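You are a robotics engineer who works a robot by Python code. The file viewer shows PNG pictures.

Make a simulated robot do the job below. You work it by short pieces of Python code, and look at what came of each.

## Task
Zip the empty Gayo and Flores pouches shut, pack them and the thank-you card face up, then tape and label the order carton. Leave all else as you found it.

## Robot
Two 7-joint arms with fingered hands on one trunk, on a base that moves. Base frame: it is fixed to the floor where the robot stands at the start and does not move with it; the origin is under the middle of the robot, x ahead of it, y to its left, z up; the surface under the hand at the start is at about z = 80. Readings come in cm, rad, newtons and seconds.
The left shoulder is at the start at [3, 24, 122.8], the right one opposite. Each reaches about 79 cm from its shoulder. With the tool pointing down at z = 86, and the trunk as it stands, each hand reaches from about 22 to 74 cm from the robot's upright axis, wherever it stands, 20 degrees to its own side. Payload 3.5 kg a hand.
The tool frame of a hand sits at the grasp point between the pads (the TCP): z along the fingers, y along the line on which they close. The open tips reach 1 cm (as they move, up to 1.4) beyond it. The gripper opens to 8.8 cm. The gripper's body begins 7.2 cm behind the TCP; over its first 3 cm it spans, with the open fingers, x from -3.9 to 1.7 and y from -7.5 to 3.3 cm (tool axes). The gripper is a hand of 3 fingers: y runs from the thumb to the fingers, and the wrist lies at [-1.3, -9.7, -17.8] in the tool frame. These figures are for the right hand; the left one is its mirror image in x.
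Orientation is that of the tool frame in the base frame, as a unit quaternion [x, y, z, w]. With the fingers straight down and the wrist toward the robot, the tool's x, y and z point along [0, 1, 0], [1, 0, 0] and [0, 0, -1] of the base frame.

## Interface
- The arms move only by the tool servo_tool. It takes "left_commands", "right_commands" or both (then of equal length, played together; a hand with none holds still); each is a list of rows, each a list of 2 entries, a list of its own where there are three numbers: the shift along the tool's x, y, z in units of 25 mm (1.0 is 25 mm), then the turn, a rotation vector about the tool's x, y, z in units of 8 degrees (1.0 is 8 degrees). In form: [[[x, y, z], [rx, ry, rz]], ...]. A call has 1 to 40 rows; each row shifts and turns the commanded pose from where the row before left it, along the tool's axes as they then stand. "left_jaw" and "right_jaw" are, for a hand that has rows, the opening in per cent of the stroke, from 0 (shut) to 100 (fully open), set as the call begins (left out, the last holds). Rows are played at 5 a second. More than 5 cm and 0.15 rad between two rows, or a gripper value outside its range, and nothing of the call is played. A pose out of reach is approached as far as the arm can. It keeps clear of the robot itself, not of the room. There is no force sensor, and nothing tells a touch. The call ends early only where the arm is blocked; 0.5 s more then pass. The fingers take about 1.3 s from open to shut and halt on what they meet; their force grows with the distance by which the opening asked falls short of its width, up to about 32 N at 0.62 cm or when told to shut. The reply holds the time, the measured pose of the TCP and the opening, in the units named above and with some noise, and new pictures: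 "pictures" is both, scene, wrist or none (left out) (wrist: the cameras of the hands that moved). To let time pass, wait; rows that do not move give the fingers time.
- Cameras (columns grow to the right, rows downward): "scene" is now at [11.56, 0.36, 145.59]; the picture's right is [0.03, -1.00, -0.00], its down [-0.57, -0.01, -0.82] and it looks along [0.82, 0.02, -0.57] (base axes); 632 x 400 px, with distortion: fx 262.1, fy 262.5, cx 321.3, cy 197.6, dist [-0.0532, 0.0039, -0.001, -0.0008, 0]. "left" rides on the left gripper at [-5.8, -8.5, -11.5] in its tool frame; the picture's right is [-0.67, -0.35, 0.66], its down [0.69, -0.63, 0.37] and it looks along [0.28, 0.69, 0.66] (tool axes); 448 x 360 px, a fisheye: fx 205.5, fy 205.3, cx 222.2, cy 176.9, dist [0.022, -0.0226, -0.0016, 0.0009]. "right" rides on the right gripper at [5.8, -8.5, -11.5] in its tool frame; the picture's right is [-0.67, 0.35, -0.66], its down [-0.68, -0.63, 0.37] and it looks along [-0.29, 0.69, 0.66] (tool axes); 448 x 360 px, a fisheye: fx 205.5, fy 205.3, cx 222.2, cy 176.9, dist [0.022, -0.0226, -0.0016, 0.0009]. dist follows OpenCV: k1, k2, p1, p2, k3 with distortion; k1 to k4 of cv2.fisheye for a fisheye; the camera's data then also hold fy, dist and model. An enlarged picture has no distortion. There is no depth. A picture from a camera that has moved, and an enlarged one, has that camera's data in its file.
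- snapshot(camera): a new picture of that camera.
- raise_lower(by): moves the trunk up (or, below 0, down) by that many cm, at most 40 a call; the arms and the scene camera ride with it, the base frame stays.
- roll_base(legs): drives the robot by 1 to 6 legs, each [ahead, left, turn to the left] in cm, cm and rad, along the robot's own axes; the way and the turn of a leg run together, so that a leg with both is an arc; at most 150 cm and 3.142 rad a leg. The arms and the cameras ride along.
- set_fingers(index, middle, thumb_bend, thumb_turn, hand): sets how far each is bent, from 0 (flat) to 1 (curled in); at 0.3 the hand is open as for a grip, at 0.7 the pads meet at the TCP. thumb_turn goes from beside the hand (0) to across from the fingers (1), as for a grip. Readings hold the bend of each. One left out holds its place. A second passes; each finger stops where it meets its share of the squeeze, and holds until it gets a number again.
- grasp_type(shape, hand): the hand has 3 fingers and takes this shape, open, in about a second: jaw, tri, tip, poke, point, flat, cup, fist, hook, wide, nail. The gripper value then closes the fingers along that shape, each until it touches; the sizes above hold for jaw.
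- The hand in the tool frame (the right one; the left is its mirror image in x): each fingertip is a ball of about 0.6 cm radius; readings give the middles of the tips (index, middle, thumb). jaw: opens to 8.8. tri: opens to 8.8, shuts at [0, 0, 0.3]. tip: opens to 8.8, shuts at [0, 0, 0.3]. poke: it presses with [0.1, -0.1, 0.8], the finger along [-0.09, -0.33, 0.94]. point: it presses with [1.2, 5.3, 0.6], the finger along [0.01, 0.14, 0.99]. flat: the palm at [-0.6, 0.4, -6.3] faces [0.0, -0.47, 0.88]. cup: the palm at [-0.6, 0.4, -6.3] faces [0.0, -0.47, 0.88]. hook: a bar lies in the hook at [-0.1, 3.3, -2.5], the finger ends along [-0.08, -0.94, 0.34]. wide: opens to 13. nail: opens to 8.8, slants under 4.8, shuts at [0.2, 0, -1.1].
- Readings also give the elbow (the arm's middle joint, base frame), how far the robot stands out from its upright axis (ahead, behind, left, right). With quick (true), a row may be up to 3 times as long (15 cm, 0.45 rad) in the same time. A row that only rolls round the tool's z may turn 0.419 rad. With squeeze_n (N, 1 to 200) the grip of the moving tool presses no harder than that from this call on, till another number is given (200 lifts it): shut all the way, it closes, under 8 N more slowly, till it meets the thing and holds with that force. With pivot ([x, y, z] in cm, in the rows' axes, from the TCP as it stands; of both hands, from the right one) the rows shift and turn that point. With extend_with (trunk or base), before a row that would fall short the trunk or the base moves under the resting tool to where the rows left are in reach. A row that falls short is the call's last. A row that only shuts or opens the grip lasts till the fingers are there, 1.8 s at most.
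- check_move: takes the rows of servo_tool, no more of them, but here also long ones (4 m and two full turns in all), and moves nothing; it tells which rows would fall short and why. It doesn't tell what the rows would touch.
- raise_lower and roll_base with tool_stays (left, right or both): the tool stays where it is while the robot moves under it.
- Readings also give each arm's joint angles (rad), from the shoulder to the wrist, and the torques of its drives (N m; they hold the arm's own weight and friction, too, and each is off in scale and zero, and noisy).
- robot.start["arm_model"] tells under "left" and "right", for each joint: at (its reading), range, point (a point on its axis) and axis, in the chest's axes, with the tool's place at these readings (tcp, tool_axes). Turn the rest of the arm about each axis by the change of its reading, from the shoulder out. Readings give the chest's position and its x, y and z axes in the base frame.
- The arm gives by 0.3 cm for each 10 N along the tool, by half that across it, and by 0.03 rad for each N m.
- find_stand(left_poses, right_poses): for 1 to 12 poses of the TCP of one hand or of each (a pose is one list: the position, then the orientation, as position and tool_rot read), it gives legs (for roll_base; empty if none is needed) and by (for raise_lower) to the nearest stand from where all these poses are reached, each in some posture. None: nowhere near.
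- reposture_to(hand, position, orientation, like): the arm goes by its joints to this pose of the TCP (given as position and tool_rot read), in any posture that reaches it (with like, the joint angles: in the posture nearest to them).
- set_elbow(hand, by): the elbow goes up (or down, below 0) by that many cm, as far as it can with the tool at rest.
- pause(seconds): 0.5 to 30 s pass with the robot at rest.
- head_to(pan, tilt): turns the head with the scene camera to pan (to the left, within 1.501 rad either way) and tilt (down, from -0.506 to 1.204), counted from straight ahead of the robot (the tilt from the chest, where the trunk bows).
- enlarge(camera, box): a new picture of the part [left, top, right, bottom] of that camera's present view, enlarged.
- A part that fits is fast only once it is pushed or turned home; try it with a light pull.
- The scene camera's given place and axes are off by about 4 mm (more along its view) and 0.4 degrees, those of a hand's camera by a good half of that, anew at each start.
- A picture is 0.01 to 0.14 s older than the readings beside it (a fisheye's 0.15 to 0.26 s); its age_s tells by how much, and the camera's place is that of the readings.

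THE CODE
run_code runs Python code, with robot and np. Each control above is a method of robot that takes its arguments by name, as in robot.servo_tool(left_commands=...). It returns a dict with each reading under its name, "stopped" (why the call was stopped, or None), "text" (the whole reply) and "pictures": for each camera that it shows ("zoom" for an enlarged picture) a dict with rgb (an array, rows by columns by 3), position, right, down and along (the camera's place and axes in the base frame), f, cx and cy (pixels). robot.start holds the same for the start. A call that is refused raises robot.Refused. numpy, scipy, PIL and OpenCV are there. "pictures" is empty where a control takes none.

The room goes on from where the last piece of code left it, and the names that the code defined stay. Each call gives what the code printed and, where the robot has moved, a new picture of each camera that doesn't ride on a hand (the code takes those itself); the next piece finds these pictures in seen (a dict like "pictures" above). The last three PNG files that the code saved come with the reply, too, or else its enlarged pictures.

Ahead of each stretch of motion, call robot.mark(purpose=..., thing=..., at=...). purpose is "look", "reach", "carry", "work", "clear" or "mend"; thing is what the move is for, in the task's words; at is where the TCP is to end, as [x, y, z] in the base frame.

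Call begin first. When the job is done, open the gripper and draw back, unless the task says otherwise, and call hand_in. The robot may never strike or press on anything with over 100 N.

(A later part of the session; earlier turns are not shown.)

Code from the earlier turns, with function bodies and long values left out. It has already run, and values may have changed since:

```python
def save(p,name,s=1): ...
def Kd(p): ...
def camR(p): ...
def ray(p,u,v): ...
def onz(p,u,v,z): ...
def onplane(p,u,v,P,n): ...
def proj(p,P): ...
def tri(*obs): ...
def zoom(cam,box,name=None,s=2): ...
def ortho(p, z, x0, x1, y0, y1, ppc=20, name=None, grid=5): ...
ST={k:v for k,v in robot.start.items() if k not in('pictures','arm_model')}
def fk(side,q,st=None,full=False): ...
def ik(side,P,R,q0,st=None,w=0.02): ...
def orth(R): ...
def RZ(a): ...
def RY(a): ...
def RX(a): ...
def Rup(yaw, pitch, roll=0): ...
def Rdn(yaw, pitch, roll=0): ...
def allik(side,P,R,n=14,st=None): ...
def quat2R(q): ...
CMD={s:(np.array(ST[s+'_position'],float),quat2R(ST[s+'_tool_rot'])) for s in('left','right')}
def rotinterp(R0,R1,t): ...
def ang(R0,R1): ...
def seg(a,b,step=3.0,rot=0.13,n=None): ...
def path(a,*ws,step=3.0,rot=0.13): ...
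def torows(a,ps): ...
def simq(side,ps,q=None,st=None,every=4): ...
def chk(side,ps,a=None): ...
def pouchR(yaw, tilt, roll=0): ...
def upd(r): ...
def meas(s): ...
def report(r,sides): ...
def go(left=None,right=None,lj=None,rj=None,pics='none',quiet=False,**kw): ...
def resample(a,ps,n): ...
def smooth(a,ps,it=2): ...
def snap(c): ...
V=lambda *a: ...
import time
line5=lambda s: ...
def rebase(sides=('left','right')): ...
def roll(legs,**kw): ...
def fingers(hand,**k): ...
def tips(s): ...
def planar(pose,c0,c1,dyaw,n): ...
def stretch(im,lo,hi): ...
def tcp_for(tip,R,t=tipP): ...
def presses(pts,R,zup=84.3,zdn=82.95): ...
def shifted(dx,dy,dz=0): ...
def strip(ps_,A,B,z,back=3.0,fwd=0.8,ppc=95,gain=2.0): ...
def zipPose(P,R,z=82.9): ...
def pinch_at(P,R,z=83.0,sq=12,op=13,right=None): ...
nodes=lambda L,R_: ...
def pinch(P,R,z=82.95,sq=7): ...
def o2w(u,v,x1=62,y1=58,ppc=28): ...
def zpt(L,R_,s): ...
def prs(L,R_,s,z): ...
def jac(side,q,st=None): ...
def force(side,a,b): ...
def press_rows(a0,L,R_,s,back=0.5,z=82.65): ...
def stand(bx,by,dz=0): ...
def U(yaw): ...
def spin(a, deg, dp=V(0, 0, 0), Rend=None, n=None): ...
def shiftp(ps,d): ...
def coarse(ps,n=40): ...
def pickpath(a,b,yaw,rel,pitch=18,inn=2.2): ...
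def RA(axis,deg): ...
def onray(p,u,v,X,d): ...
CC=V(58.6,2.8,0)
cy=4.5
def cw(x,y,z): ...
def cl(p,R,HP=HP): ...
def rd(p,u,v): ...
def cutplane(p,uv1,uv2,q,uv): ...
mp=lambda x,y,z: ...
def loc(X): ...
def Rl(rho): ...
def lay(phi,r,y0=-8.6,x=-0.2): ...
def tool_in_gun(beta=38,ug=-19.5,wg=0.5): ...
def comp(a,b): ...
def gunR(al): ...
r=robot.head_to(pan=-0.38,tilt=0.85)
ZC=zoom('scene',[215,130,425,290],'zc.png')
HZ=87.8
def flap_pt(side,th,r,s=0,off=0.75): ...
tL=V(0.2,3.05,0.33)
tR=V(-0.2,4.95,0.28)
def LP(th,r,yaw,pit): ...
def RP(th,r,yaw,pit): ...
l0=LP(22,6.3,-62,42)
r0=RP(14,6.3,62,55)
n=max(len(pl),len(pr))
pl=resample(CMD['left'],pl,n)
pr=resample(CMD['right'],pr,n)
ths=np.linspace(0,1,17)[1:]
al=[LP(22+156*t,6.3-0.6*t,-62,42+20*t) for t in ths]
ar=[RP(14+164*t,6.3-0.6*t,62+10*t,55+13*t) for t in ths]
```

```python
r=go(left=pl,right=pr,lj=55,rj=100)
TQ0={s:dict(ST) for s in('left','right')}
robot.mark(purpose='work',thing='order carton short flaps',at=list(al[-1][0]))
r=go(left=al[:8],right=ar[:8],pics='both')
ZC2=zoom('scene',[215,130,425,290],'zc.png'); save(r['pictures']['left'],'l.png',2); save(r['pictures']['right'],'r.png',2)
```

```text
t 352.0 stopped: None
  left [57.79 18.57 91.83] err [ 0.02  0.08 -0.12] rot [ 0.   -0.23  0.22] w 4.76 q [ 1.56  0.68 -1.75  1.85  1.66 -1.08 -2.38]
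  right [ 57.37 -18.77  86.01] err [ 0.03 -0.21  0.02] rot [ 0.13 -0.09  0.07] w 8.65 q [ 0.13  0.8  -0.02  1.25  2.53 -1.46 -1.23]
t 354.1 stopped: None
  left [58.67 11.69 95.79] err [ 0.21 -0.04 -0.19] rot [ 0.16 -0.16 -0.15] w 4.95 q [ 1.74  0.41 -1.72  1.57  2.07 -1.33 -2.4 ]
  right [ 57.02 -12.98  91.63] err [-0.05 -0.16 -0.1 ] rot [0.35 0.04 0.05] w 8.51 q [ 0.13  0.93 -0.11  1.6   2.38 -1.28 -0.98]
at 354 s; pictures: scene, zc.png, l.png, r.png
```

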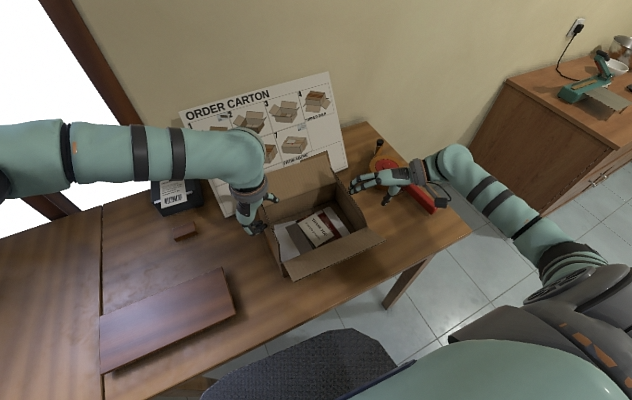

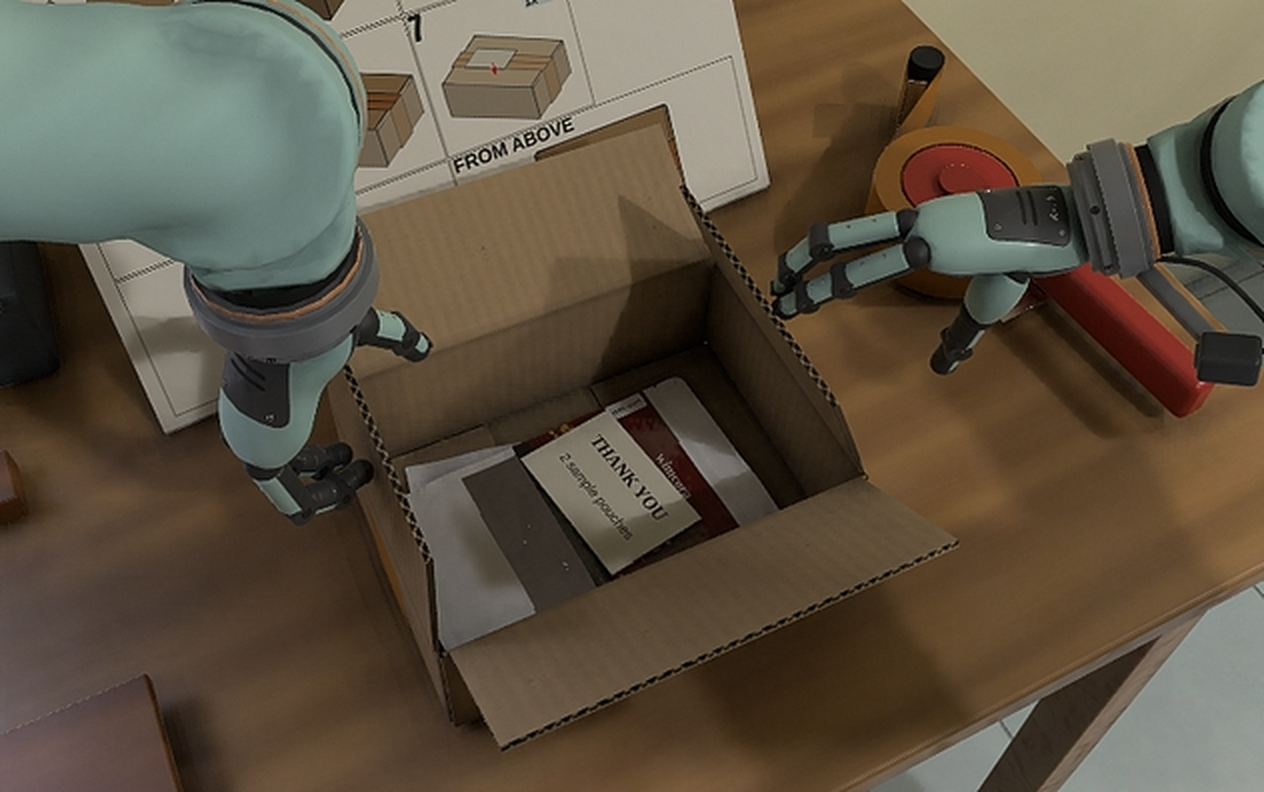

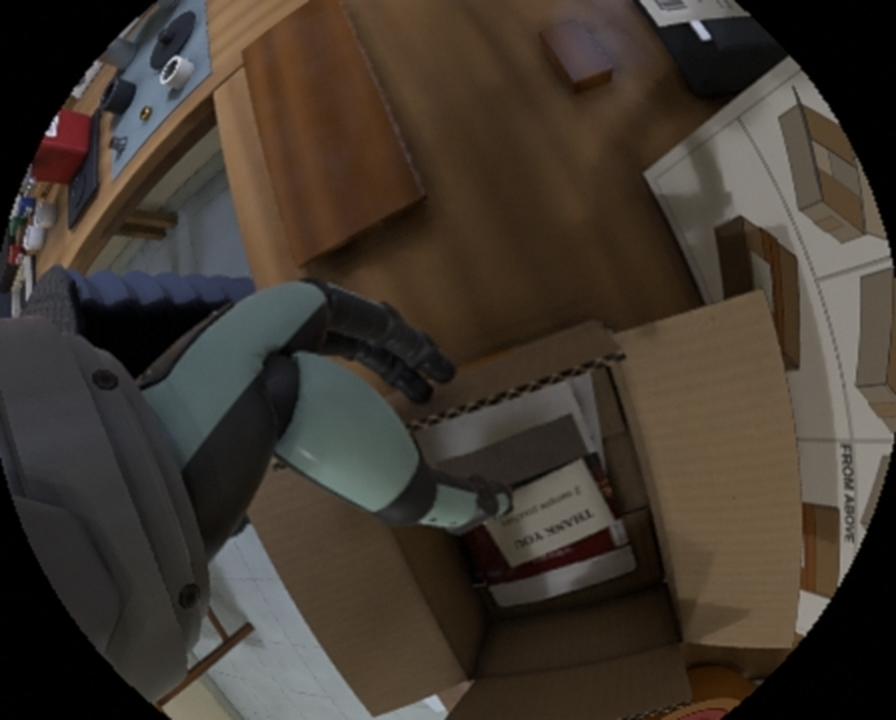

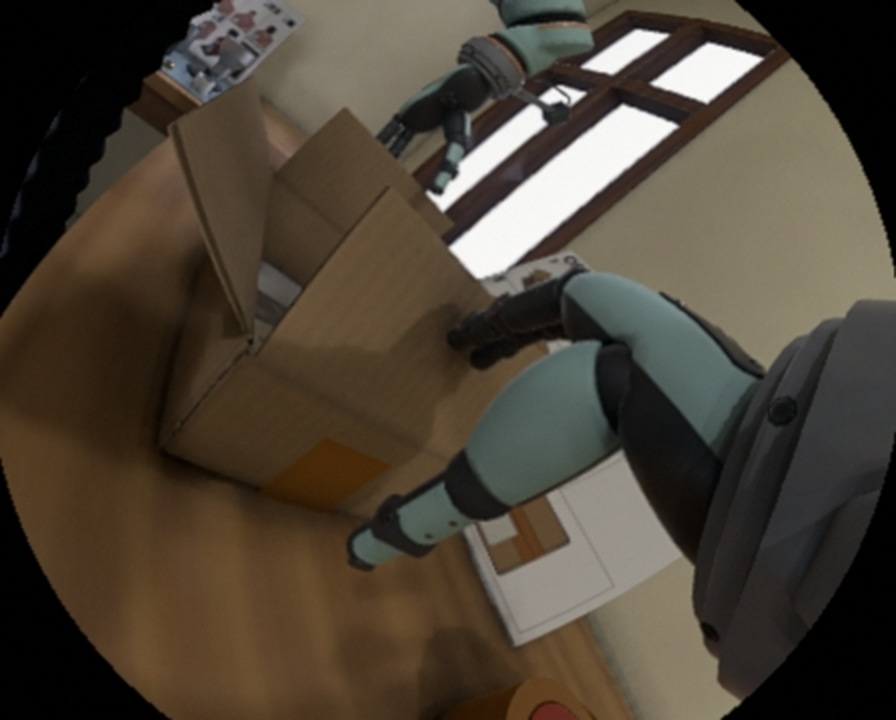

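```python
for n,uv in dict(NL=(443,655),NR=(865,475),FR=(714,259)).items(): print(n,loc(onz(ZC2,*uv,87.85)))
print('base NL',loc(onz(ZC2,455,724,80)))
PLl,PRr=r['pictures']['left'],r['pictures']['right']
print('Lfar tip',loc(tri((ZC2,346,367),(PLl,622/2,355/2))[0]),'Rnear tip',loc(tri((ZC2,839,406),(PRr,389/2,187/2))[0]),'Lnear tip',loc(tri((ZC2,431,559),(PRr,345/2,108/2))[0]))
print('NR',loc(tri((ZC2,865,475),(PRr,250/2,343/2))[0]),'near flap R tip',loc(tri((ZC2,958,542),(PRr,170/2,127/2))[0]), 'far flap L tip', loc(onz(PLl,760/2,292/2,92.8)))
print([loc(t) for t in tips('left')],[loc(t) for t in tips('right')])
print('bottom tape',loc(onplane(PRr,325/2,437/2,cw(0,-12.7,0),U(cy+90))),loc(onplane(PRr,390/2,464/2,cw(0,-12.7,0),U(cy+90))))
```

```text
NL [-8.01  9.96 87.85]
NR [ -8.2  -12.73  87.85]
FR [  7.89 -12.71  87.85]
base NL [-8.15 10.19 80.  ]
Lfar tip [ 7.52  8.94 90.44] Rnear tip [-8.27 -9.65 96.38] Lnear tip [-8.24  9.59 97.19]
NR [ -8.78 -12.16  89.02] near flap R tip [-15.6  -11.74  93.75] far flap L tip [14.26  9.51 92.8 ]
[array([ 0.34, 11.09, 93.63]), array([-0.89, 10.51, 93.76]), array([ 1.78,  6.46, 97.58])] [array([ -1.21, -11.39,  93.87]), array([  0.08, -12.  ,  93.72]), array([ -4.92, -19.52,  89.1 ])]
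bottom tape [ -3.18 -12.7   86.65] [  1.4  -12.7   86.55]
at 354 s; pictures: none, as the robot has not moved
```

```python
CC=CC-1.22*U(cy+90)
ths=np.linspace(0,1,9)[1:]
al=[LP(93+86*t,6.0-0.3*t,-62,52+10*t) for t in ths]; ar=[RP(108+71*t,6.1-0.4*t,67+5*t,61.5+6.5*t) for t in ths]
print(np.linalg.norm(al[0][0]-CMD['left'][0]),np.linalg.norm(ar[0][0]-CMD['right'][0]))
r=go(left=al,right=ar,pics='both')
ZC2=zoom('scene',[215,130,425,290],'zc.png'); save(r['pictures']['left'],'l.png',2); save(r['pictures']['right'],'r.png',2)
print(ST['left_joint torques'],ST['right_joint torques']); print([loc(t) for t in tips('left')],[loc(t) for t in tips('right')])
```

```text
1.652000955456926 0.9469620843545788
t 357.2 stopped: None
  left [59.31  4.93 90.35] err [ 0.17  0.09 -0.02] rot [0.31 0.06 0.15] w 4.91 q [ 1.67 -0.01 -1.74  0.96  2.29 -1.57 -2.52]
  right [56.67 -8.76 87.04] err [-0.34 -0.16 -0.01] rot [ 0.49 -0.26  0.27] w 8.42 q [ 0.21  0.86 -0.26  1.59  2.2  -1.26 -0.96]
[11.34, 2.89, 5.07, -0.91, 0.04, 0.18, -0.03] [7.18, 8.32, 3.18, 3.06, -0.08, 0.07, 0.12]
[array([ 0.35,  5.84, 88.69]), array([-0.92,  5.23, 88.74]), array([ 2.02,  0.65, 91.65])] [array([-1.8 , -6.31, 88.25]), array([-0.21, -6.11, 88.63]), array([ -4.54, -14.4 ,  85.01])]
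at 357 s; pictures: scene, zc.png, l.png, r.png
```

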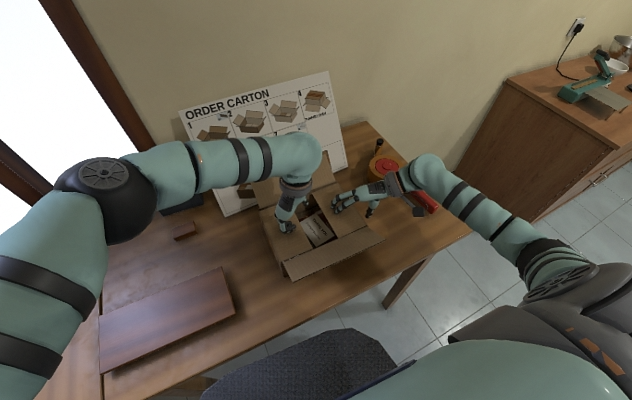

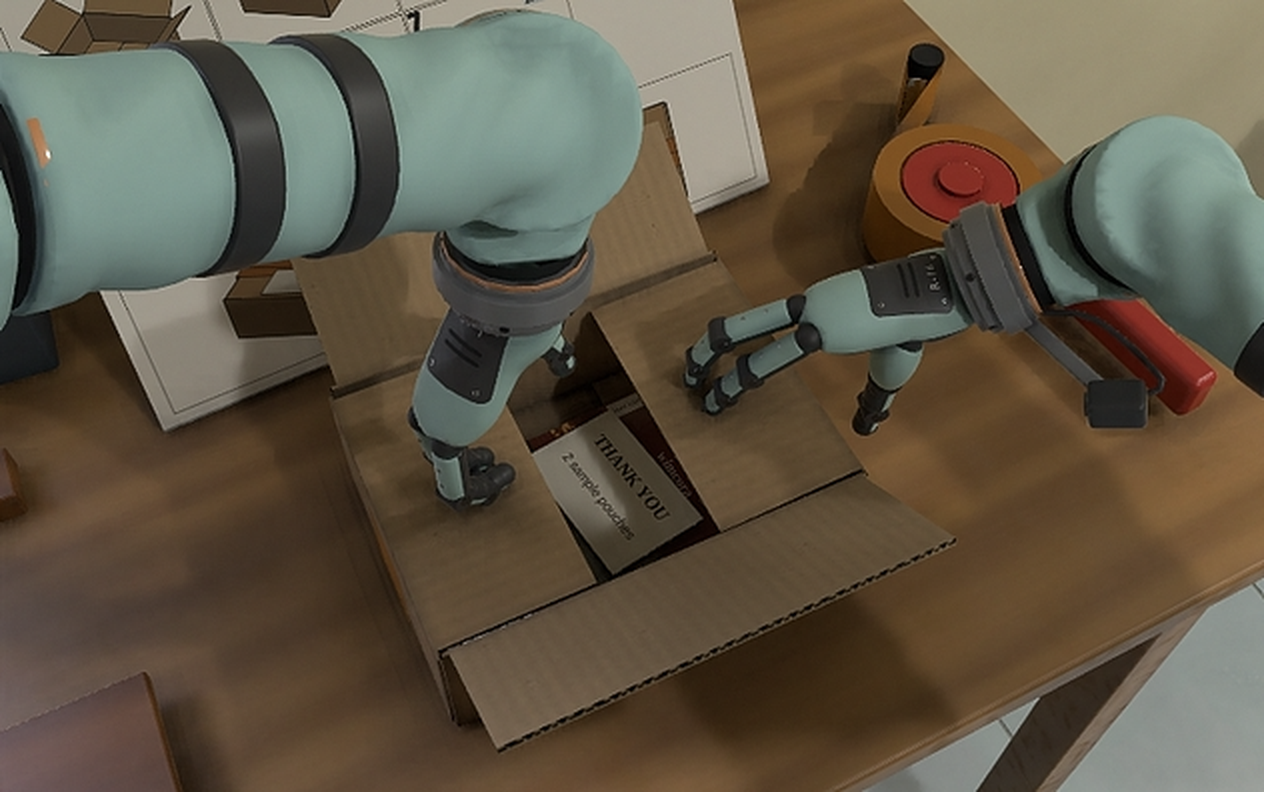

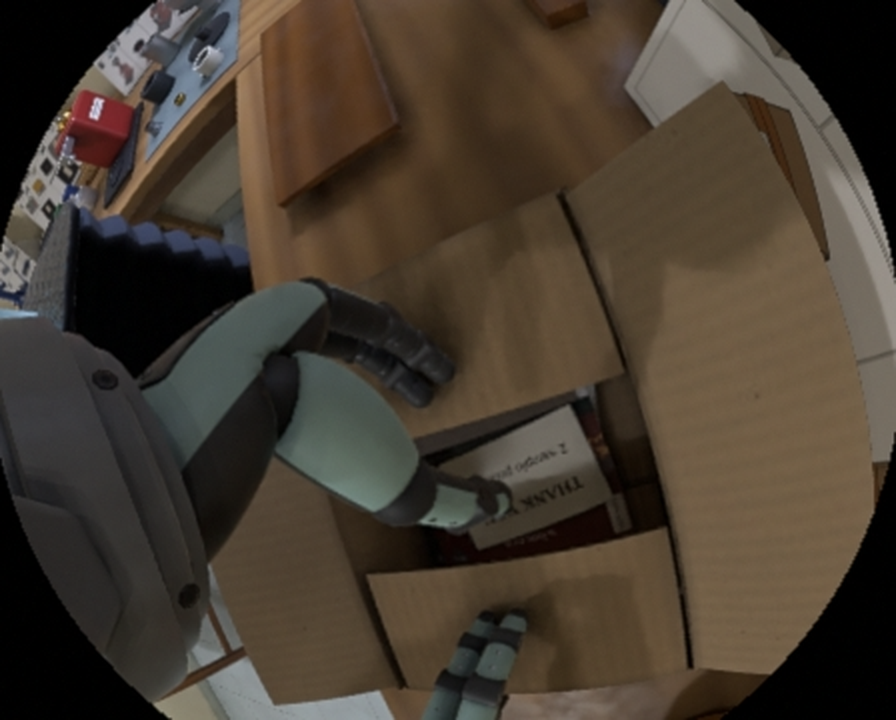

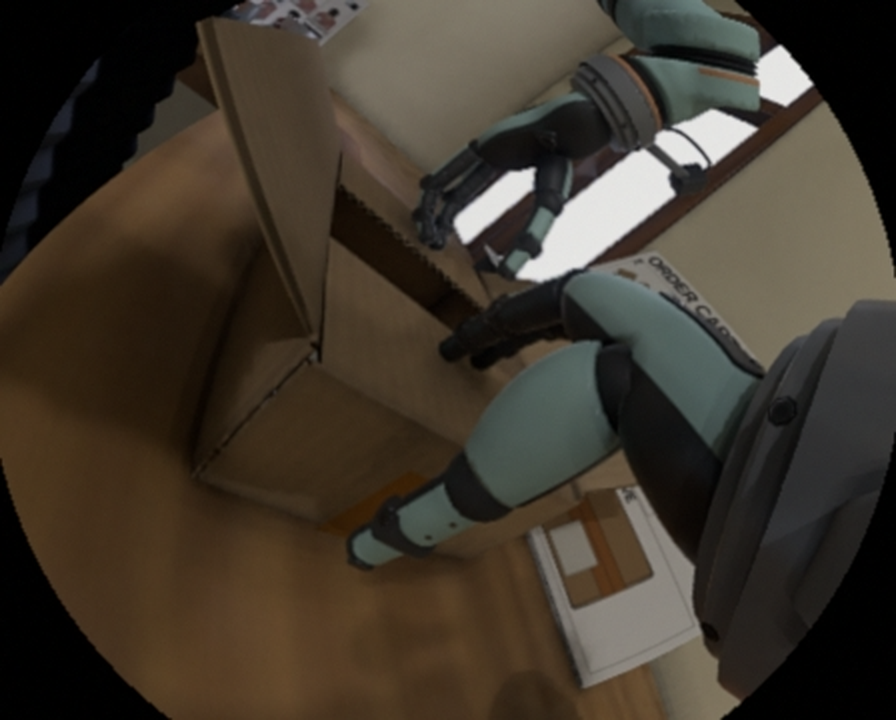

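```python
PA=zoom('right',[255,230,345,320],'pa.png')
A0={k:ST[k] for k in ST if k not in('pictures','text')}
al=[LP(th,5.7,-62,pt) for th,pt in((186,64),(193,66))]; ar=[RP(th,5.7,72,pt) for th,pt in((186,69),(193,70))]
r=go(left=al,right=ar,pics='wrist')
A1={k:ST[k] for k in ST if k not in('pictures','text')}
print(force('left',A0,A1),force('right',A0,A1)); print([loc(t) for t in tips('left')],[loc(t) for t in tips('right')])
save(r['pictures']['left'],'l.png',2); save(r['pictures']['right'],'r.png',2)
```

```text
t 358.3 stopped: None
  left [59.34  4.77 88.68] err [ 0.15  0.06 -0.11] rot [0.19 0.02 0.29] w 4.87 q [ 1.63 -0.12 -1.74  0.76  2.34 -1.68 -2.56]
  right [56.85 -8.81 85.87] err [-0.14 -0.19  0.05] rot [ 0.49 -0.23  0.33] w 8.41 q [ 0.22  0.85 -0.28  1.58  2.16 -1.25 -0.95]
[-2.16  0.84  3.93] [-0.95  0.42  1.19]
[array([ 0.31,  5.66, 87.21]), array([-0.95,  5.16, 87.25]), array([ 2.08,  0.41, 89.78])] [array([-1.64, -6.52, 86.86]), array([-0.02, -6.12, 87.29]), array([ -4.39, -14.53,  84.  ])]
at 358 s; pictures: scene, pa.png, l.png, r.png
```

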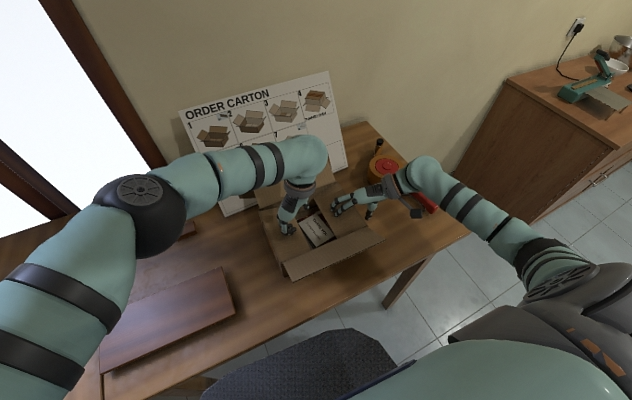

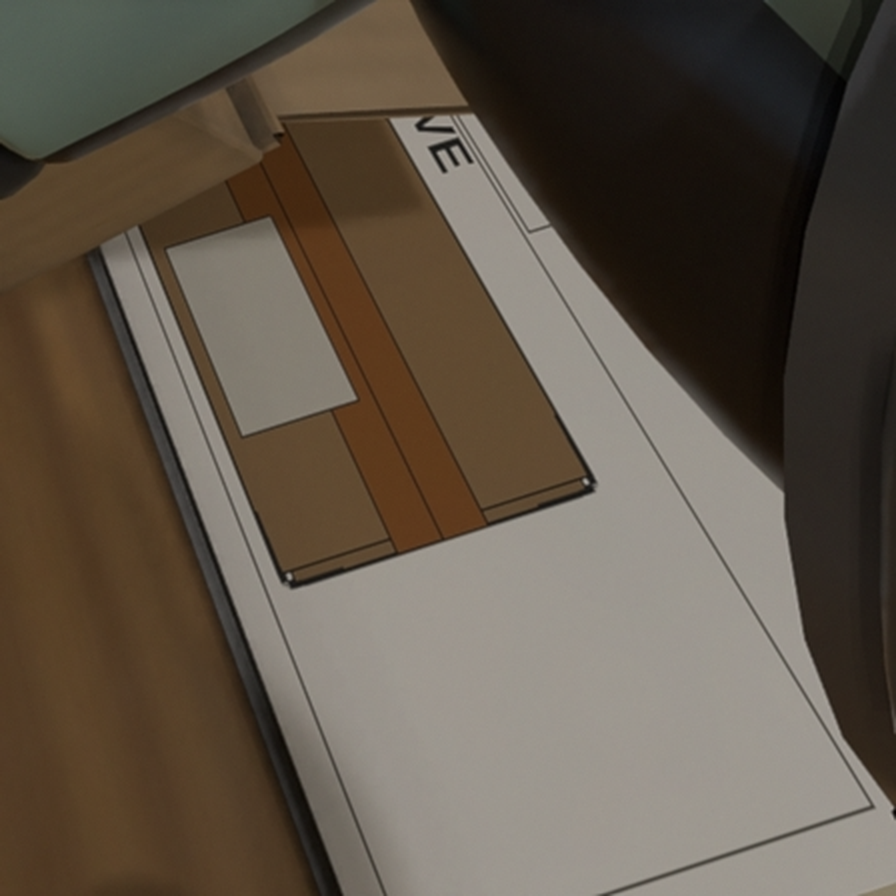

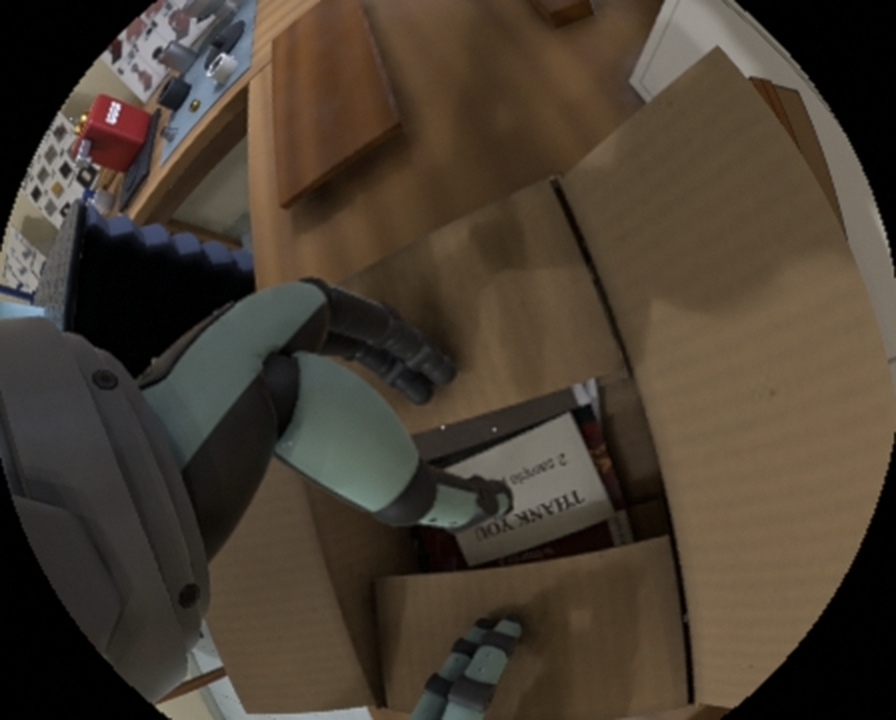

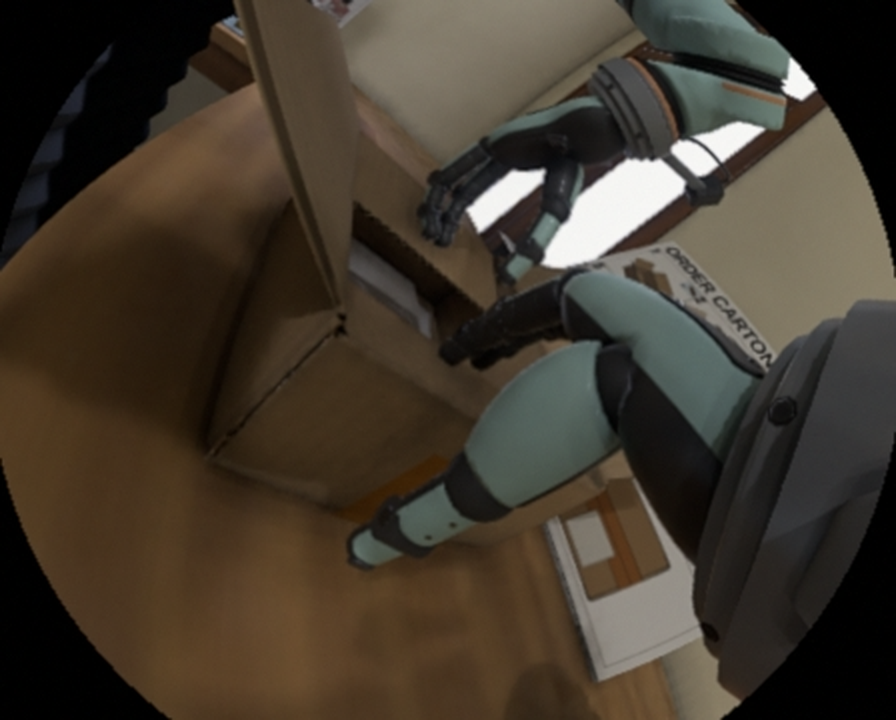

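```python
al=[LP(th,r_,-62,pt) for th,r_,pt in((201,5.7,67),(209,5.6,68),(216,5.5,69))]; ar=[RP(th,r_,72,pt) for th,r_,pt in((201,5.7,72),(209,5.6,74),(216,5.5,76))]
r1=chk('left',al); r2=chk('right',ar)
r=go(left=al,right=ar,pics='wrist')
A2={k:ST[k] for k in ST if k not in('pictures','text')}
print(force('left',A0,A2),force('right',A0,A2)); print([loc(t) for t in tips('left')],[loc(t) for t in tips('right')])
save(r['pictures']['left'],'l0.png',2)
al=[LP(th,r_,-62,pt) for th,r_,pt in((203,5.6,67),(188,5.8,64),(172,6,61),(156,6.3,58),(142,6.8,56))]; ar=[RP(th,r_,72,pt) for th,r_,pt in((203,5.6,75),(188,5.8,74),(172,6,73),(156,6.3,72),(142,6.8,72))]
r=go(left=al,right=ar,pics='wrist')
ZC2=zoom('scene',[215,130,425,290],'zc.png'); save(r['pictures']['right'],'r.png',2); PRr=r['pictures']['right']; PLl=r['pictures']['left']
print([loc(t) for t in tips('left')],[loc(t) for t in tips('right')])
```

```text
every row is in reach
left fingertips at the last pose, as now bent (base frame): [[58.5, 8.1, 85.3], [57.2, 7.5, 85.2], [60.7, 2.9, 87.3]]
every row is in reach
right fingertips at the last pose, as now bent (base frame): [[57.6, -5.9, 84.8], [59.3, -5.3, 85.1], [55.4, -14.3, 82.9]]
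t 359.4 stopped: None
  left [59.31  5.49 86.56] err [ 0.15  0.02 -0.02] rot [0.32 0.02 0.27] w 4.89 q [ 1.52 -0.2  -1.64  0.58  2.23 -1.81 -2.58]
  right [56.94 -9.71 84.38] err [-0.08 -0.14  0.13] rot [ 0.28 -0.17  0.13] w 8.48 q [ 0.25  0.87 -0.34  1.56  2.06 -1.24 -0.9 ]
[ 2.61 -3.34  2.25] [0.34 1.5  0.9 ]
[array([ 0.29,  6.53, 85.23]), array([-0.95,  5.95, 85.27]), array([ 2.12,  1.08, 87.5 ])] [array([-1.55, -7.19, 84.97]), array([ 0.06, -6.92, 85.27]), array([ -4.45, -15.59,  83.02])]
t 361.6 stopped: None
  left [59.13  5.71 94.57] err [ 0.15 -0.09  0.01] rot [0.07 0.04 0.19] w 4.94 q [ 1.63  0.17 -1.55  1.24  2.11 -1.6  -2.37]
  right [56.92 -9.67 91.19] err [-0.12 -0.18 -0.12] rot [-0.08 -0.09  0.28] w 8.59 q [ 0.25  0.98 -0.27  1.71  2.18 -1.26 -0.79]
[array([ 0.28,  6.42, 92.65]), array([-0.97,  5.85, 92.7 ]), array([ 1.84,  1.58, 96.17])] [array([-1.27, -6.44, 92.54]), array([ 0.01, -6.93, 92.39]), array([ -4.5 , -15.59,  89.55])]
at 362 s; pictures: scene, l0.png, zc.png, r.png
```

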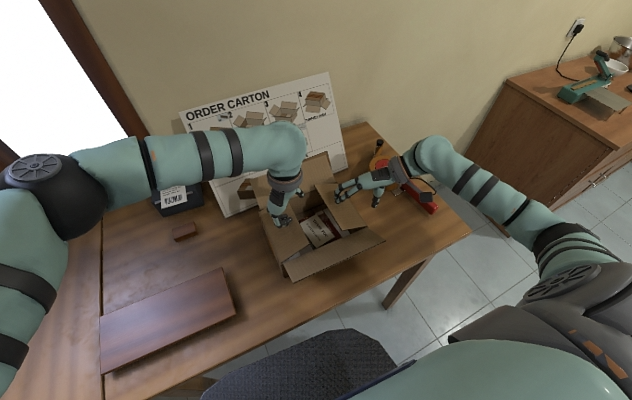

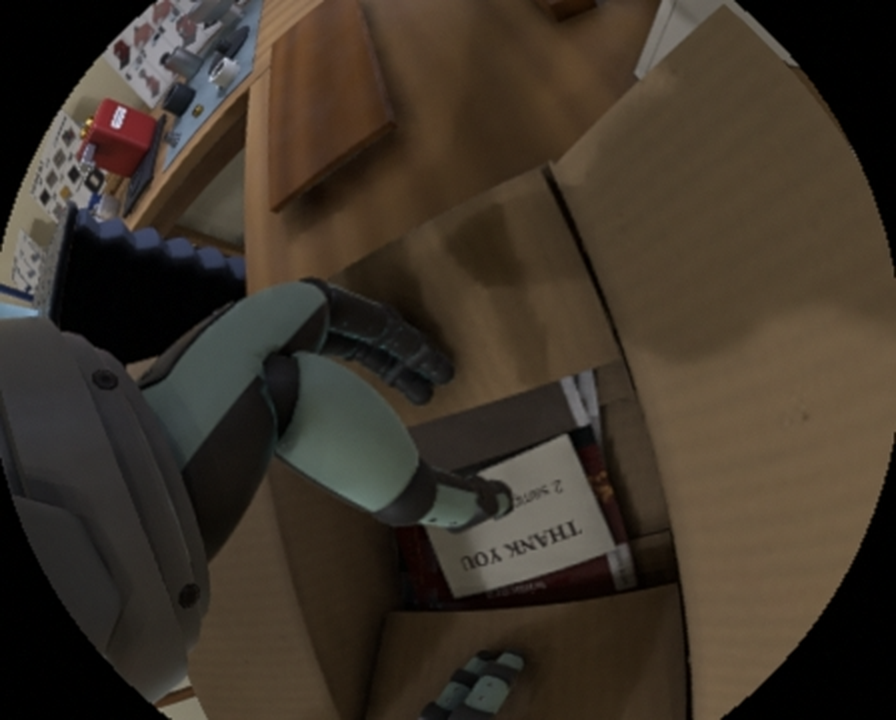

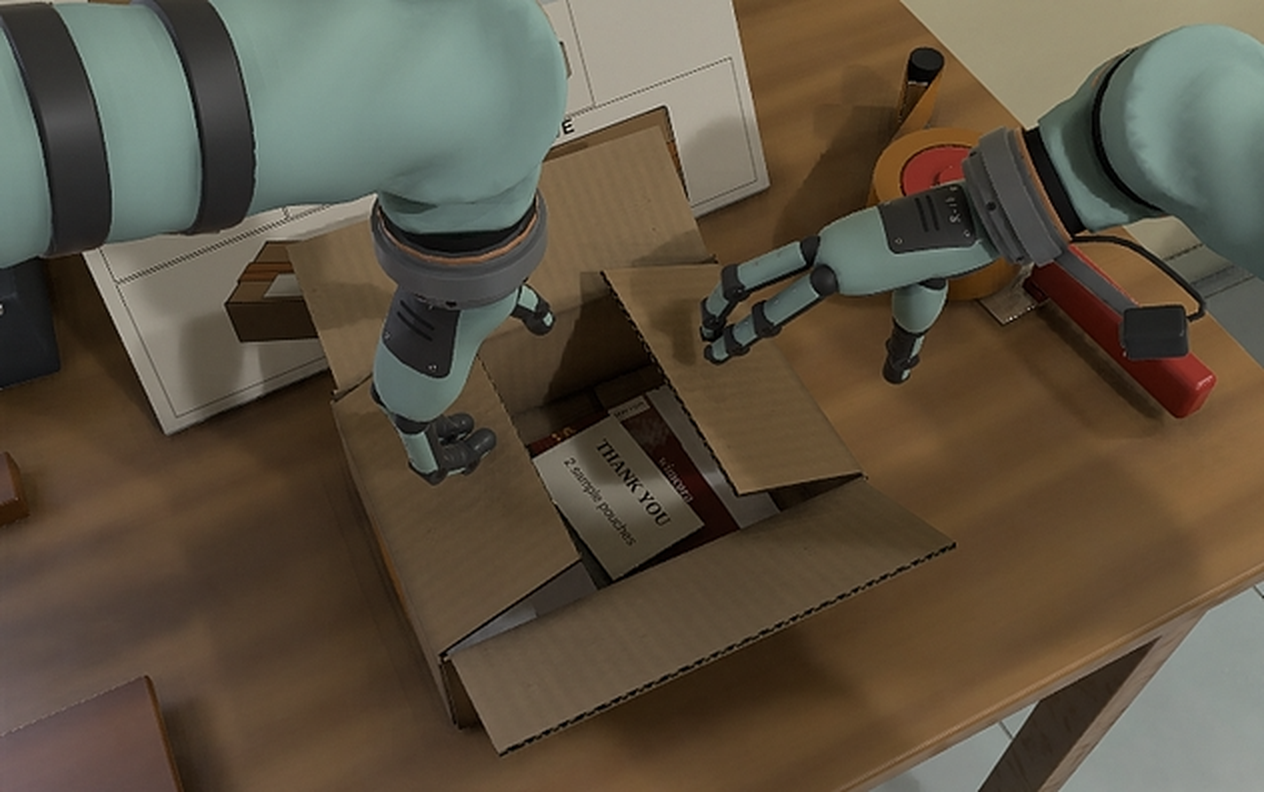

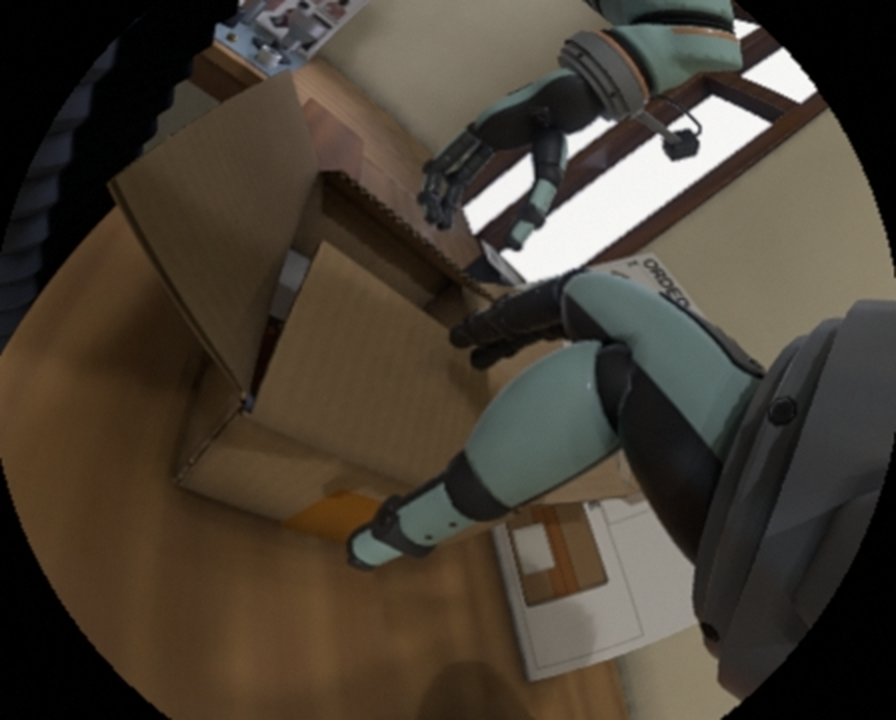

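```python
def ang_flap(p,uv,side,xp):
    X=loc(onplane(p,*uv,cw(xp,0,0),U(cy))); h=11.15 if side=='L' else -11.45
    return X,round(np.degrees(np.arctan2(X[2]-HZ,abs(X[1]-h))),1),round(np.hypot(X[2]-HZ,X[1]-h),2)
for n,uv in dict(NL=(443,657),NR=(863,476),FR=(716,260),FL=(333,400)).items(): print(n,loc(onz(ZC2,*uv,87.85)))
print(ang_flap(ZC2,(582,561),'L',-7.85),ang_flap(ZC2,(739,494),'R',-7.95),ang_flap(ZC2,(601,271),'R',7.4))
def ang_long(p,uv,side,yp):
    X=loc(onplane(p,*uv,cw(0,yp,0),U(cy+90))); h=8.0 if side=='F' else -8.0
    out=(X[0]-h)*np.sign(h); return X,round(np.degrees(np.arctan2(X[2]-HZ,out)),1),round(np.hypot(X[2]-HZ,out),2)
print(ang_long(ZC2,(956,543),'N',-11.1),ang_long(ZC2,(662,109),'F',-11.1))
print([loc(onz(ZC2,499,754,z)) for z in(92,92.5,93,93.5)])
time.sleep(1)
ZC3=zoom('scene',[215,130,425,290],'zc.png')
```

```text
NL [-8.06 11.2  87.85]
NR [ -8.17 -11.45  87.85]
FR [  7.85 -11.62  87.85]
FL [ 7.83 11.26 87.85]
(array([-7.85,  4.07, 90.9 ]), np.float64(23.6), np.float64(7.73)) (array([-7.95, -4.05, 91.1 ]), np.float64(24.0), np.float64(8.1)) (array([ 7.4 , -4.09, 91.08]), np.float64(24.0), np.float64(8.06))
(array([-15.08, -11.1 ,  92.52]), np.float64(33.7), np.float64(8.51)) (array([ 14.22, -11.1 ,  94.39]), np.float64(46.7), np.float64(9.06))
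[array([-14.82,  10.95,  92.  ]), array([-15.  ,  10.99,  92.5 ]), array([-15.18,  11.03,  93.  ]), array([-15.36,  11.07,  93.5 ])]
at 362 s; pictures: zc.png
```

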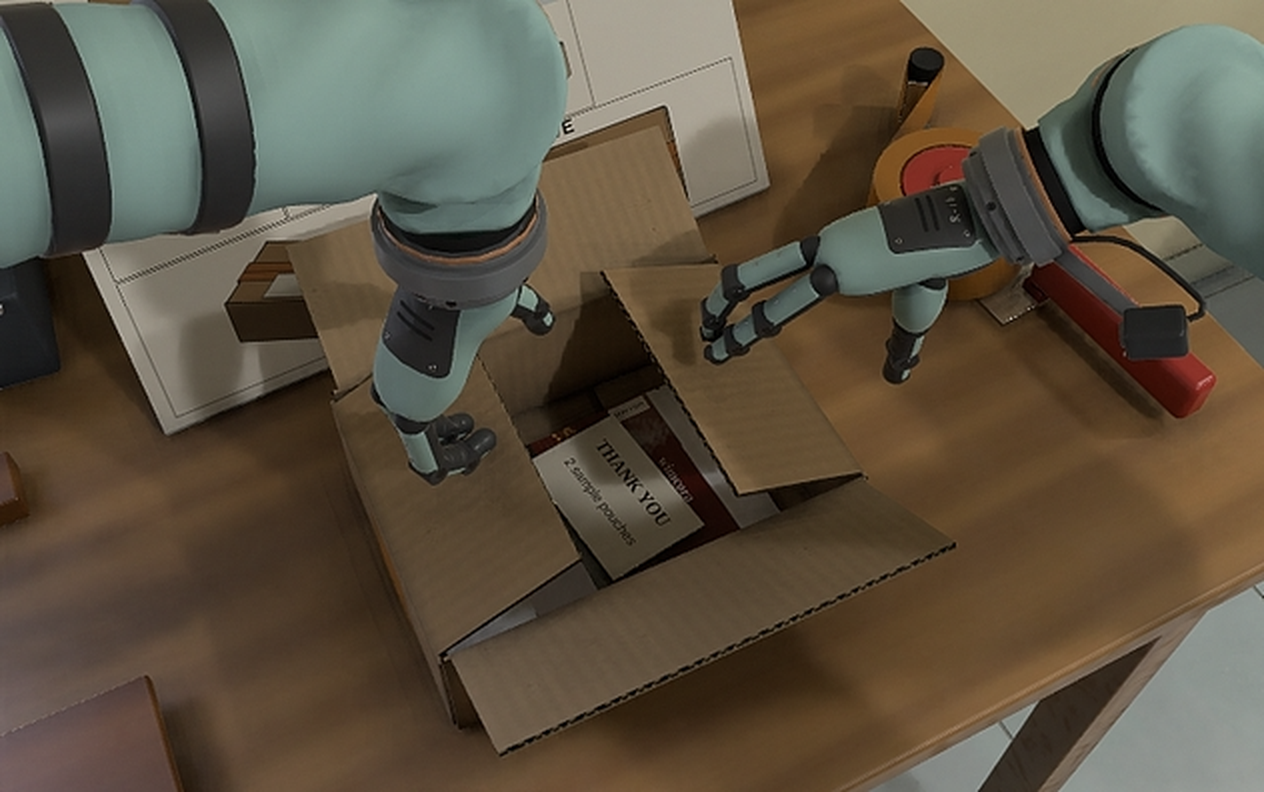

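```python
LL=zoom('left',[230,10,430,350],'l.png')
def hand_sph(side,op):
    yt=0.62+4.4*op; yp=3.2+2.2*op
    S=[(0.5,yt,.3,.65),(-0.9,yt,.3,.65),(-0.2,(yt+yp)/2,-1,1.3),(-0.2,yp,-2.5,1.5),(-0.3,3.0,-4.5,1.6),(-0.3,2.2,-6.3,2.0),(-0.4,-0.5,-8.5,2.7),(0,-yt,.2,.65),(0,-yt-0.8,-2.5,.9),(0,-3.4-op,-5.5,1.7),(-0.5,-4,-9,2.5),(-1.3,-4.8,-11.3,3.8),(-1.3,-7.3,-14.6,4.5),(-1.3,-9.7,-17.8,5),(5.8,-8.5,-11.5,2.2),(3,-7.5,-12,1.2)]
    S=np.array(S,float)
    if side=='left': S[:,0]*=-1
    return S
def hh(pl_,pr_,ol,orr):
    A=hand_sph('left',ol);B=hand_sph('right',orr); a=pl_[0]+A[:,:3]@pl_[1].T; b=pr_[0]+B[:,:3]@pr_[1].T
    D=np.linalg.norm(a[:,None]-b[None],axis=2)-A[:,3][:,None]-B[:,3][None]; i=np.unravel_index(D.argmin(),D.shape); return round(float(D.min()),1),tuple(int(k) for k in i)
print(loc(LL['position']))
```

```text
[  6.48   5.85 108.78]
at 362 s; pictures: l.png
```

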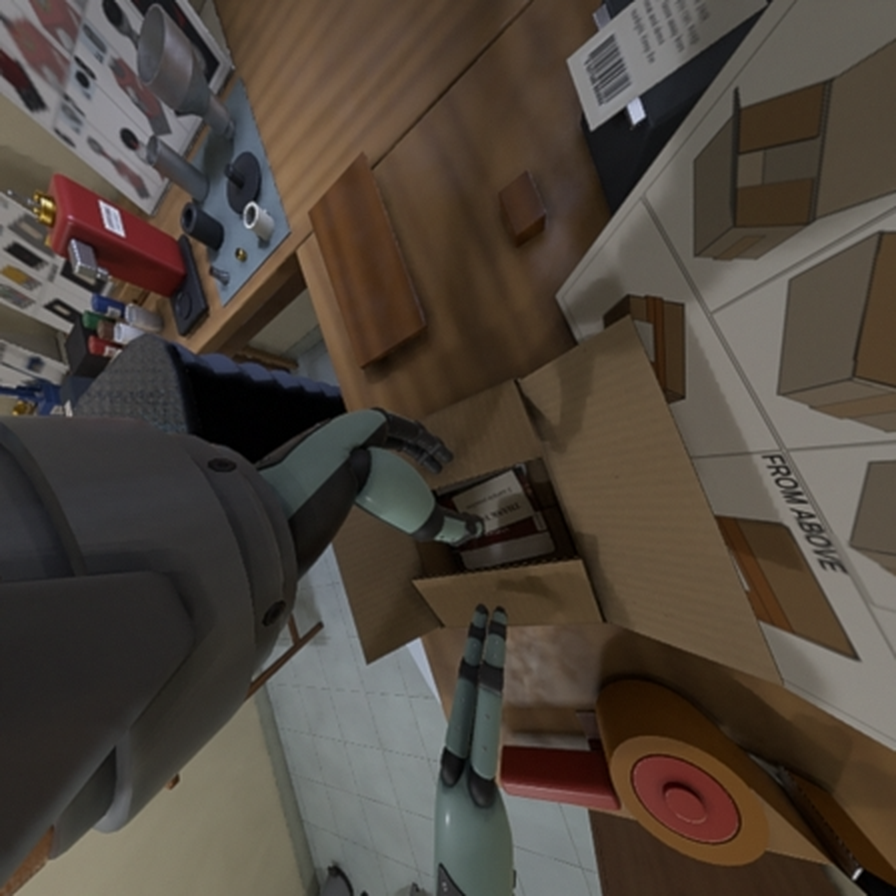

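```python
print('far L tip',loc(tri((LL,631,316),(ZC3,288,245))[0]),'far R tip',loc(tri((LL,782,686),(ZC3,662,109))[0]),'FL',loc(tri((LL,519,379),(ZC3,333,398))[0]),'near R tip',loc(tri((LL,367,664),(ZC3,956,543))[0]))
HZ2=88.1
def lflap(side,th,r,s,off=0.75):
    t=np.radians(th); out=r*np.cos(t)+off*np.sin(t); z=HZ2+r*np.sin(t)-off*np.cos(t)
    return cw((8.0+out)*(1 if side=='F' else -1),s,z)
tL=V(0.2,2.2,0.33); tR=V(-0.2,3.9,0.3)   # left 36 %, right 75 %
def NP(th,r,s,yaw,pit): return tcp_for(lflap('N',th,r,s),Rup(yaw,pit),tL)
def FP(th,s,yaw,pit,r=6.1):
    if th<90: X=lflap('F',th,8.1,s,0)+cw(1.05,0,-2.0)-CC
    else: X=lflap('F',th,r,s,0.75+0.3*max(0,(120-th)/30))
    return tcp_for(X,Rdn(yaw,pit),tR)
l0=NP(20,6.4,2,-45,40); r0=FP(40,-2,55,90)
pl=path(CMD['left'],(cw(-4,5.5,98.5),Rup(-56,50)),(l0[0]+cw(-5.5,3,6.3)-CC,l0[1]),(l0[0]+cw(-5,2.5,0.5)-CC,l0[1]),l0+(1.6,),step=2.8); pl=smooth(CMD['left'],pl,1)
pr=path(CMD['right'],(cw(0,-10,97),Rdn(66,80)),(r0[0]+cw(-1,-1,6.5)-CC,Rdn(57,89)),(r0[0]+cw(1.3,0,3.6)-CC,r0[1]),r0+(1.3,),step=2.6,rot=.11); pr=smooth(CMD['right'],pr,1)
n=max(len(pl),len(pr)); pl=resample(CMD['left'],pl,n); pr=resample(CMD['right'],pr,n)
K=[(30,50,2,-2),(42,58,2,-2),(54,67,2,-2),(66,76,2,-2),(78,85,2,-2),(90,94,2,-2),(102,104,2.2,-2.2),(114,114,2.6,-2.6),(126,124,3.4,-3.2),(138,133,4.4,-3.8),(150,142,5.4,-4.4),(162,151,6.2,-4.8),(172,160,6.6,-5),(179,168,6.8,-5),(180,175,6.8,-5),(180,180,6.8,-5)]
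al=[NP(a,6.4-0.3*min(1,a/120),sl,-45-20*max(0,(a-90)/90),40+6*max(0,(a-90)/90)) for a,b,sl,sr in K]; ar=[FP(b,sr,55,90) for a,b,sl,sr in K]
print(n,[loc(p_+R_@tL) for p_,R_ in pl[::2]]); print([(loc(p_+R_@tR),loc(p_+R_@V(0,-3.9,.2))) for p_,R_ in pr[::2]])
print([hh(a,b,.36,.75) for a,b in zip(pl+al,pr+ar)])
r1=chk('left',pl+al); r2=chk('right',pr+ar)
print(loc(ar[-1][0]+ar[-1][1]@V(0,-3.9,.2)),loc(al[-1][0]+al[-1][1]@V(0,-2.2,.2)))
```

```text
far L tip [14.41 10.61 93.01] far R tip [ 14.13 -10.93  93.71] FL [ 7.75 11.17 88.07] near R tip [-15.31 -10.69  92.95]
16 [array([-1.78,  5.97, 94.31]), array([-5.13,  6.53, 96.48]), array([-9.87,  6.13, 96.51]), array([-14.83,   5.56,  96.19]), array([-19.11,   5.03,  95.44]), array([-19.44,   4.67,  92.02]), array([-18.02,   3.87,  89.96]), array([-15.52,   2.62,  89.71])]
[(array([-0.09, -7.24, 93.63]), array([ -3.35, -14.03,  91.6 ])), (array([ 1.65, -6.76, 96.24]), array([ -2.05, -13.47,  94.77])), (array([ 4.62, -5.86, 97.49]), array([  0.53, -12.43,  96.49])), (array([ 8.56, -4.63, 97.65]), array([  4.12, -11.02,  97.04])), (array([12.4 , -3.44, 97.68]), array([ 7.63, -9.61, 97.46])), (array([15.26, -2.49, 96.46]), array([10.26, -8.47, 96.48])), (array([16.13, -2.05, 94.26]), array([11.03, -7.95, 94.36])), (array([15.61, -2.  , 92.28]), array([10.49, -7.89, 92.38]))]
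[(7.9, (7, 3)), (8.3, (7, 3)), (9.3, (7, 3)), (10.9, (7, 3)), (13.6, (7, 3)), (16.8, (7, 14)), (17.5, (7, 14)), (19.1, (7, 14)), (21.1, (7, 14)), (22.3, (14, 14)), (22.4, (14, 14)), (22.0, (14, 14)), (20.9, (14, 14)), (19.4, (14, 14)), (17.9, (14, 14)), (16.4, (14, 14)), (15.5, (14, 14)), (14.3, (8, 14)), (12.7, (8, 14)), (11.0, (9, 14)), (9.4, (9, 14)), (8.2, (9, 14)), (7.6, (9, 14)), (8.0, (9, 14)), (7.3, (7, 5)), (6.7, (7, 3)), (6.6, (7, 3)), (6.8, (7, 3)), (6.9, (7, 3)), (6.8, (7, 3)), (6.7, (7, 3)), (6.7, (7, 3))]
every row is in reach
left fingertips at the last pose, as now bent (base frame): [[56.8, 9.1, 88.2], [55.5, 8.5, 88.2], [58.2, 4.9, 92.5]]
every row is in reach
right fingertips at the last pose, as now bent (base frame): [[60.9, -2.1, 88.9], [62.1, -2.9, 88.8], [55.5, -10.7, 89.0]]
[ -3.22 -10.89  88.95] [-0.64  3.99 92.  ]
at 362 s; pictures: scene
```

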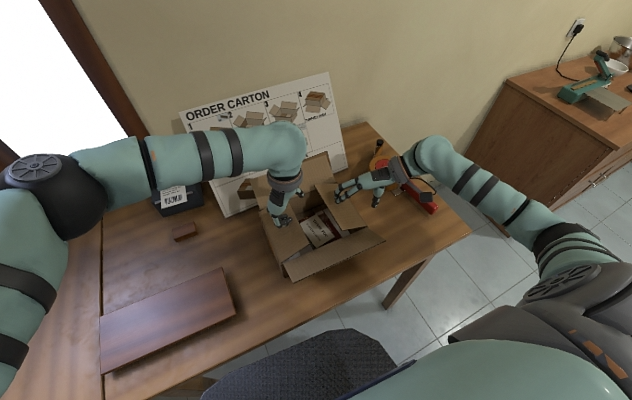

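```python
l0=NP(20,6.4,1.2,-45,40); r0=FP(34,-1.2,55,90)
pl=path(CMD['left'],(cw(-4,5.5,98.5),Rup(-56,50)),(l0[0]+cw(-5.5,3,6.3)-CC,l0[1]),(l0[0]+cw(-5,2.5,0.5)-CC,l0[1]),l0+(1.6,),step=2.8); pl=smooth(CMD['left'],pl,1)
pr=path(CMD['right'],(cw(0,-10,97),Rdn(66,80)),(r0[0]+cw(-1,-1,6.8)-CC,Rdn(57,89)),(r0[0]+cw(1.5,0,4.0)-CC,r0[1]),(r0[0]+cw(0.3,0,1.0)-CC,r0[1],1.3),step=2.6,rot=.11); pr=smooth(CMD['right'],pr,1)
n=max(len(pl),len(pr)); pl=resample(CMD['left'],pl,n); pr=resample(CMD['right'],pr,n)
K=[(32,40,1.2,-1.2),(43,49,1.2,-1.2),(54,58,1.2,-1.2),(66,68,1.2,-1.2),(78,79,1.2,-1.2),(90,90,1.2,-1.2),(102,101,1.5,-1.4),(114,110,2,-1.6),(126,115,3,-2),(138,118,4,-2.4),(150,120,5,-2.8),(162,123,6,-3),(172,129,6.6,-3),(179,138,6.8,-3),(180,148,6.8,-3),(180,158,6.8,-3),(180,167,6.8,-3),(180,175,6.8,-3),(180,180,6.8,-3)]
al=[NP(a,6.4-0.3*min(1,a/120),sl,-45-20*max(0,(a-90)/90),40+6*max(0,(a-90)/90)) for a,b,sl,sr in K]; ar=[FP(b,sr,55,90) for a,b,sl,sr in K]
print(min(hh(a,b,.36,.75) for a,b in zip(pl+al,pr+ar)))
r1=chk('left',pl+al); r2=chk('right',pr+ar)
if 'every row' in r1['text'] and 'every row' in r2['text']:
    robot.mark(purpose='reach',thing='order carton long flaps',at=list(l0[0]))
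    r=go(left=pl,right=pr,lj=36,rj=75)
    robot.mark(purpose='work',thing='order carton long flaps',at=list(al[-1][0]))
    r=go(left=al[:7],right=ar[:7],pics='both')
    ZC2=zoom('scene',[215,130,425,290],'zc.png'); save(r['pictures']['left'],'l.png',2); save(r['pictures']['right'],'r.png',2); PRr=r['pictures']['right']; PLl=r['pictures']['left']
```

```text
(4.9, (7, 3))
every row is in reach
left fingertips at the last pose, as now bent (base frame): [[56.8, 9.0, 88.3], [55.5, 8.5, 88.3], [58.2, 4.9, 92.5]]
every row is in reach
right fingertips at the last pose, as now bent (base frame): [[60.7, -0.1, 88.9], [61.9, -0.9, 88.8], [55.4, -8.7, 89.0]]
t 365.3 stopped: None
  left [45.38  0.94 91.55] err [ 0.04 -0.04  0.07] rot [ 0.02  0.16 -0.18] w 3.24 q [ 1.71  0.05 -1.72  1.72  1.58 -1.25 -1.44]
  right [72.2  -1.47 91.93] err [-0.2  -0.04  0.  ] rot [ 0.07 -0.14  0.2 ] w 6.76 q [ 0.88  0.73 -0.68  1.29  1.68 -1.24 -0.18]
t 367.2 stopped: None
  left [51.73  1.87 96.11] err [-0.36  0.12 -0.04] rot [0.18 1.06 0.6 ] w 4.16 q [ 1.74  0.18 -1.62  1.64  1.78 -1.28 -1.75]
  right [64.36 -2.39 94.8 ] err [ 0.22 -0.11  0.23] rot [ 0.12 -0.4  -0.89] w 6.85 q [ 0.72  0.95 -0.65  1.75  1.64 -1.24  0.1 ]
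at 367 s; pictures: scene, zc.png, l.png, r.png
```

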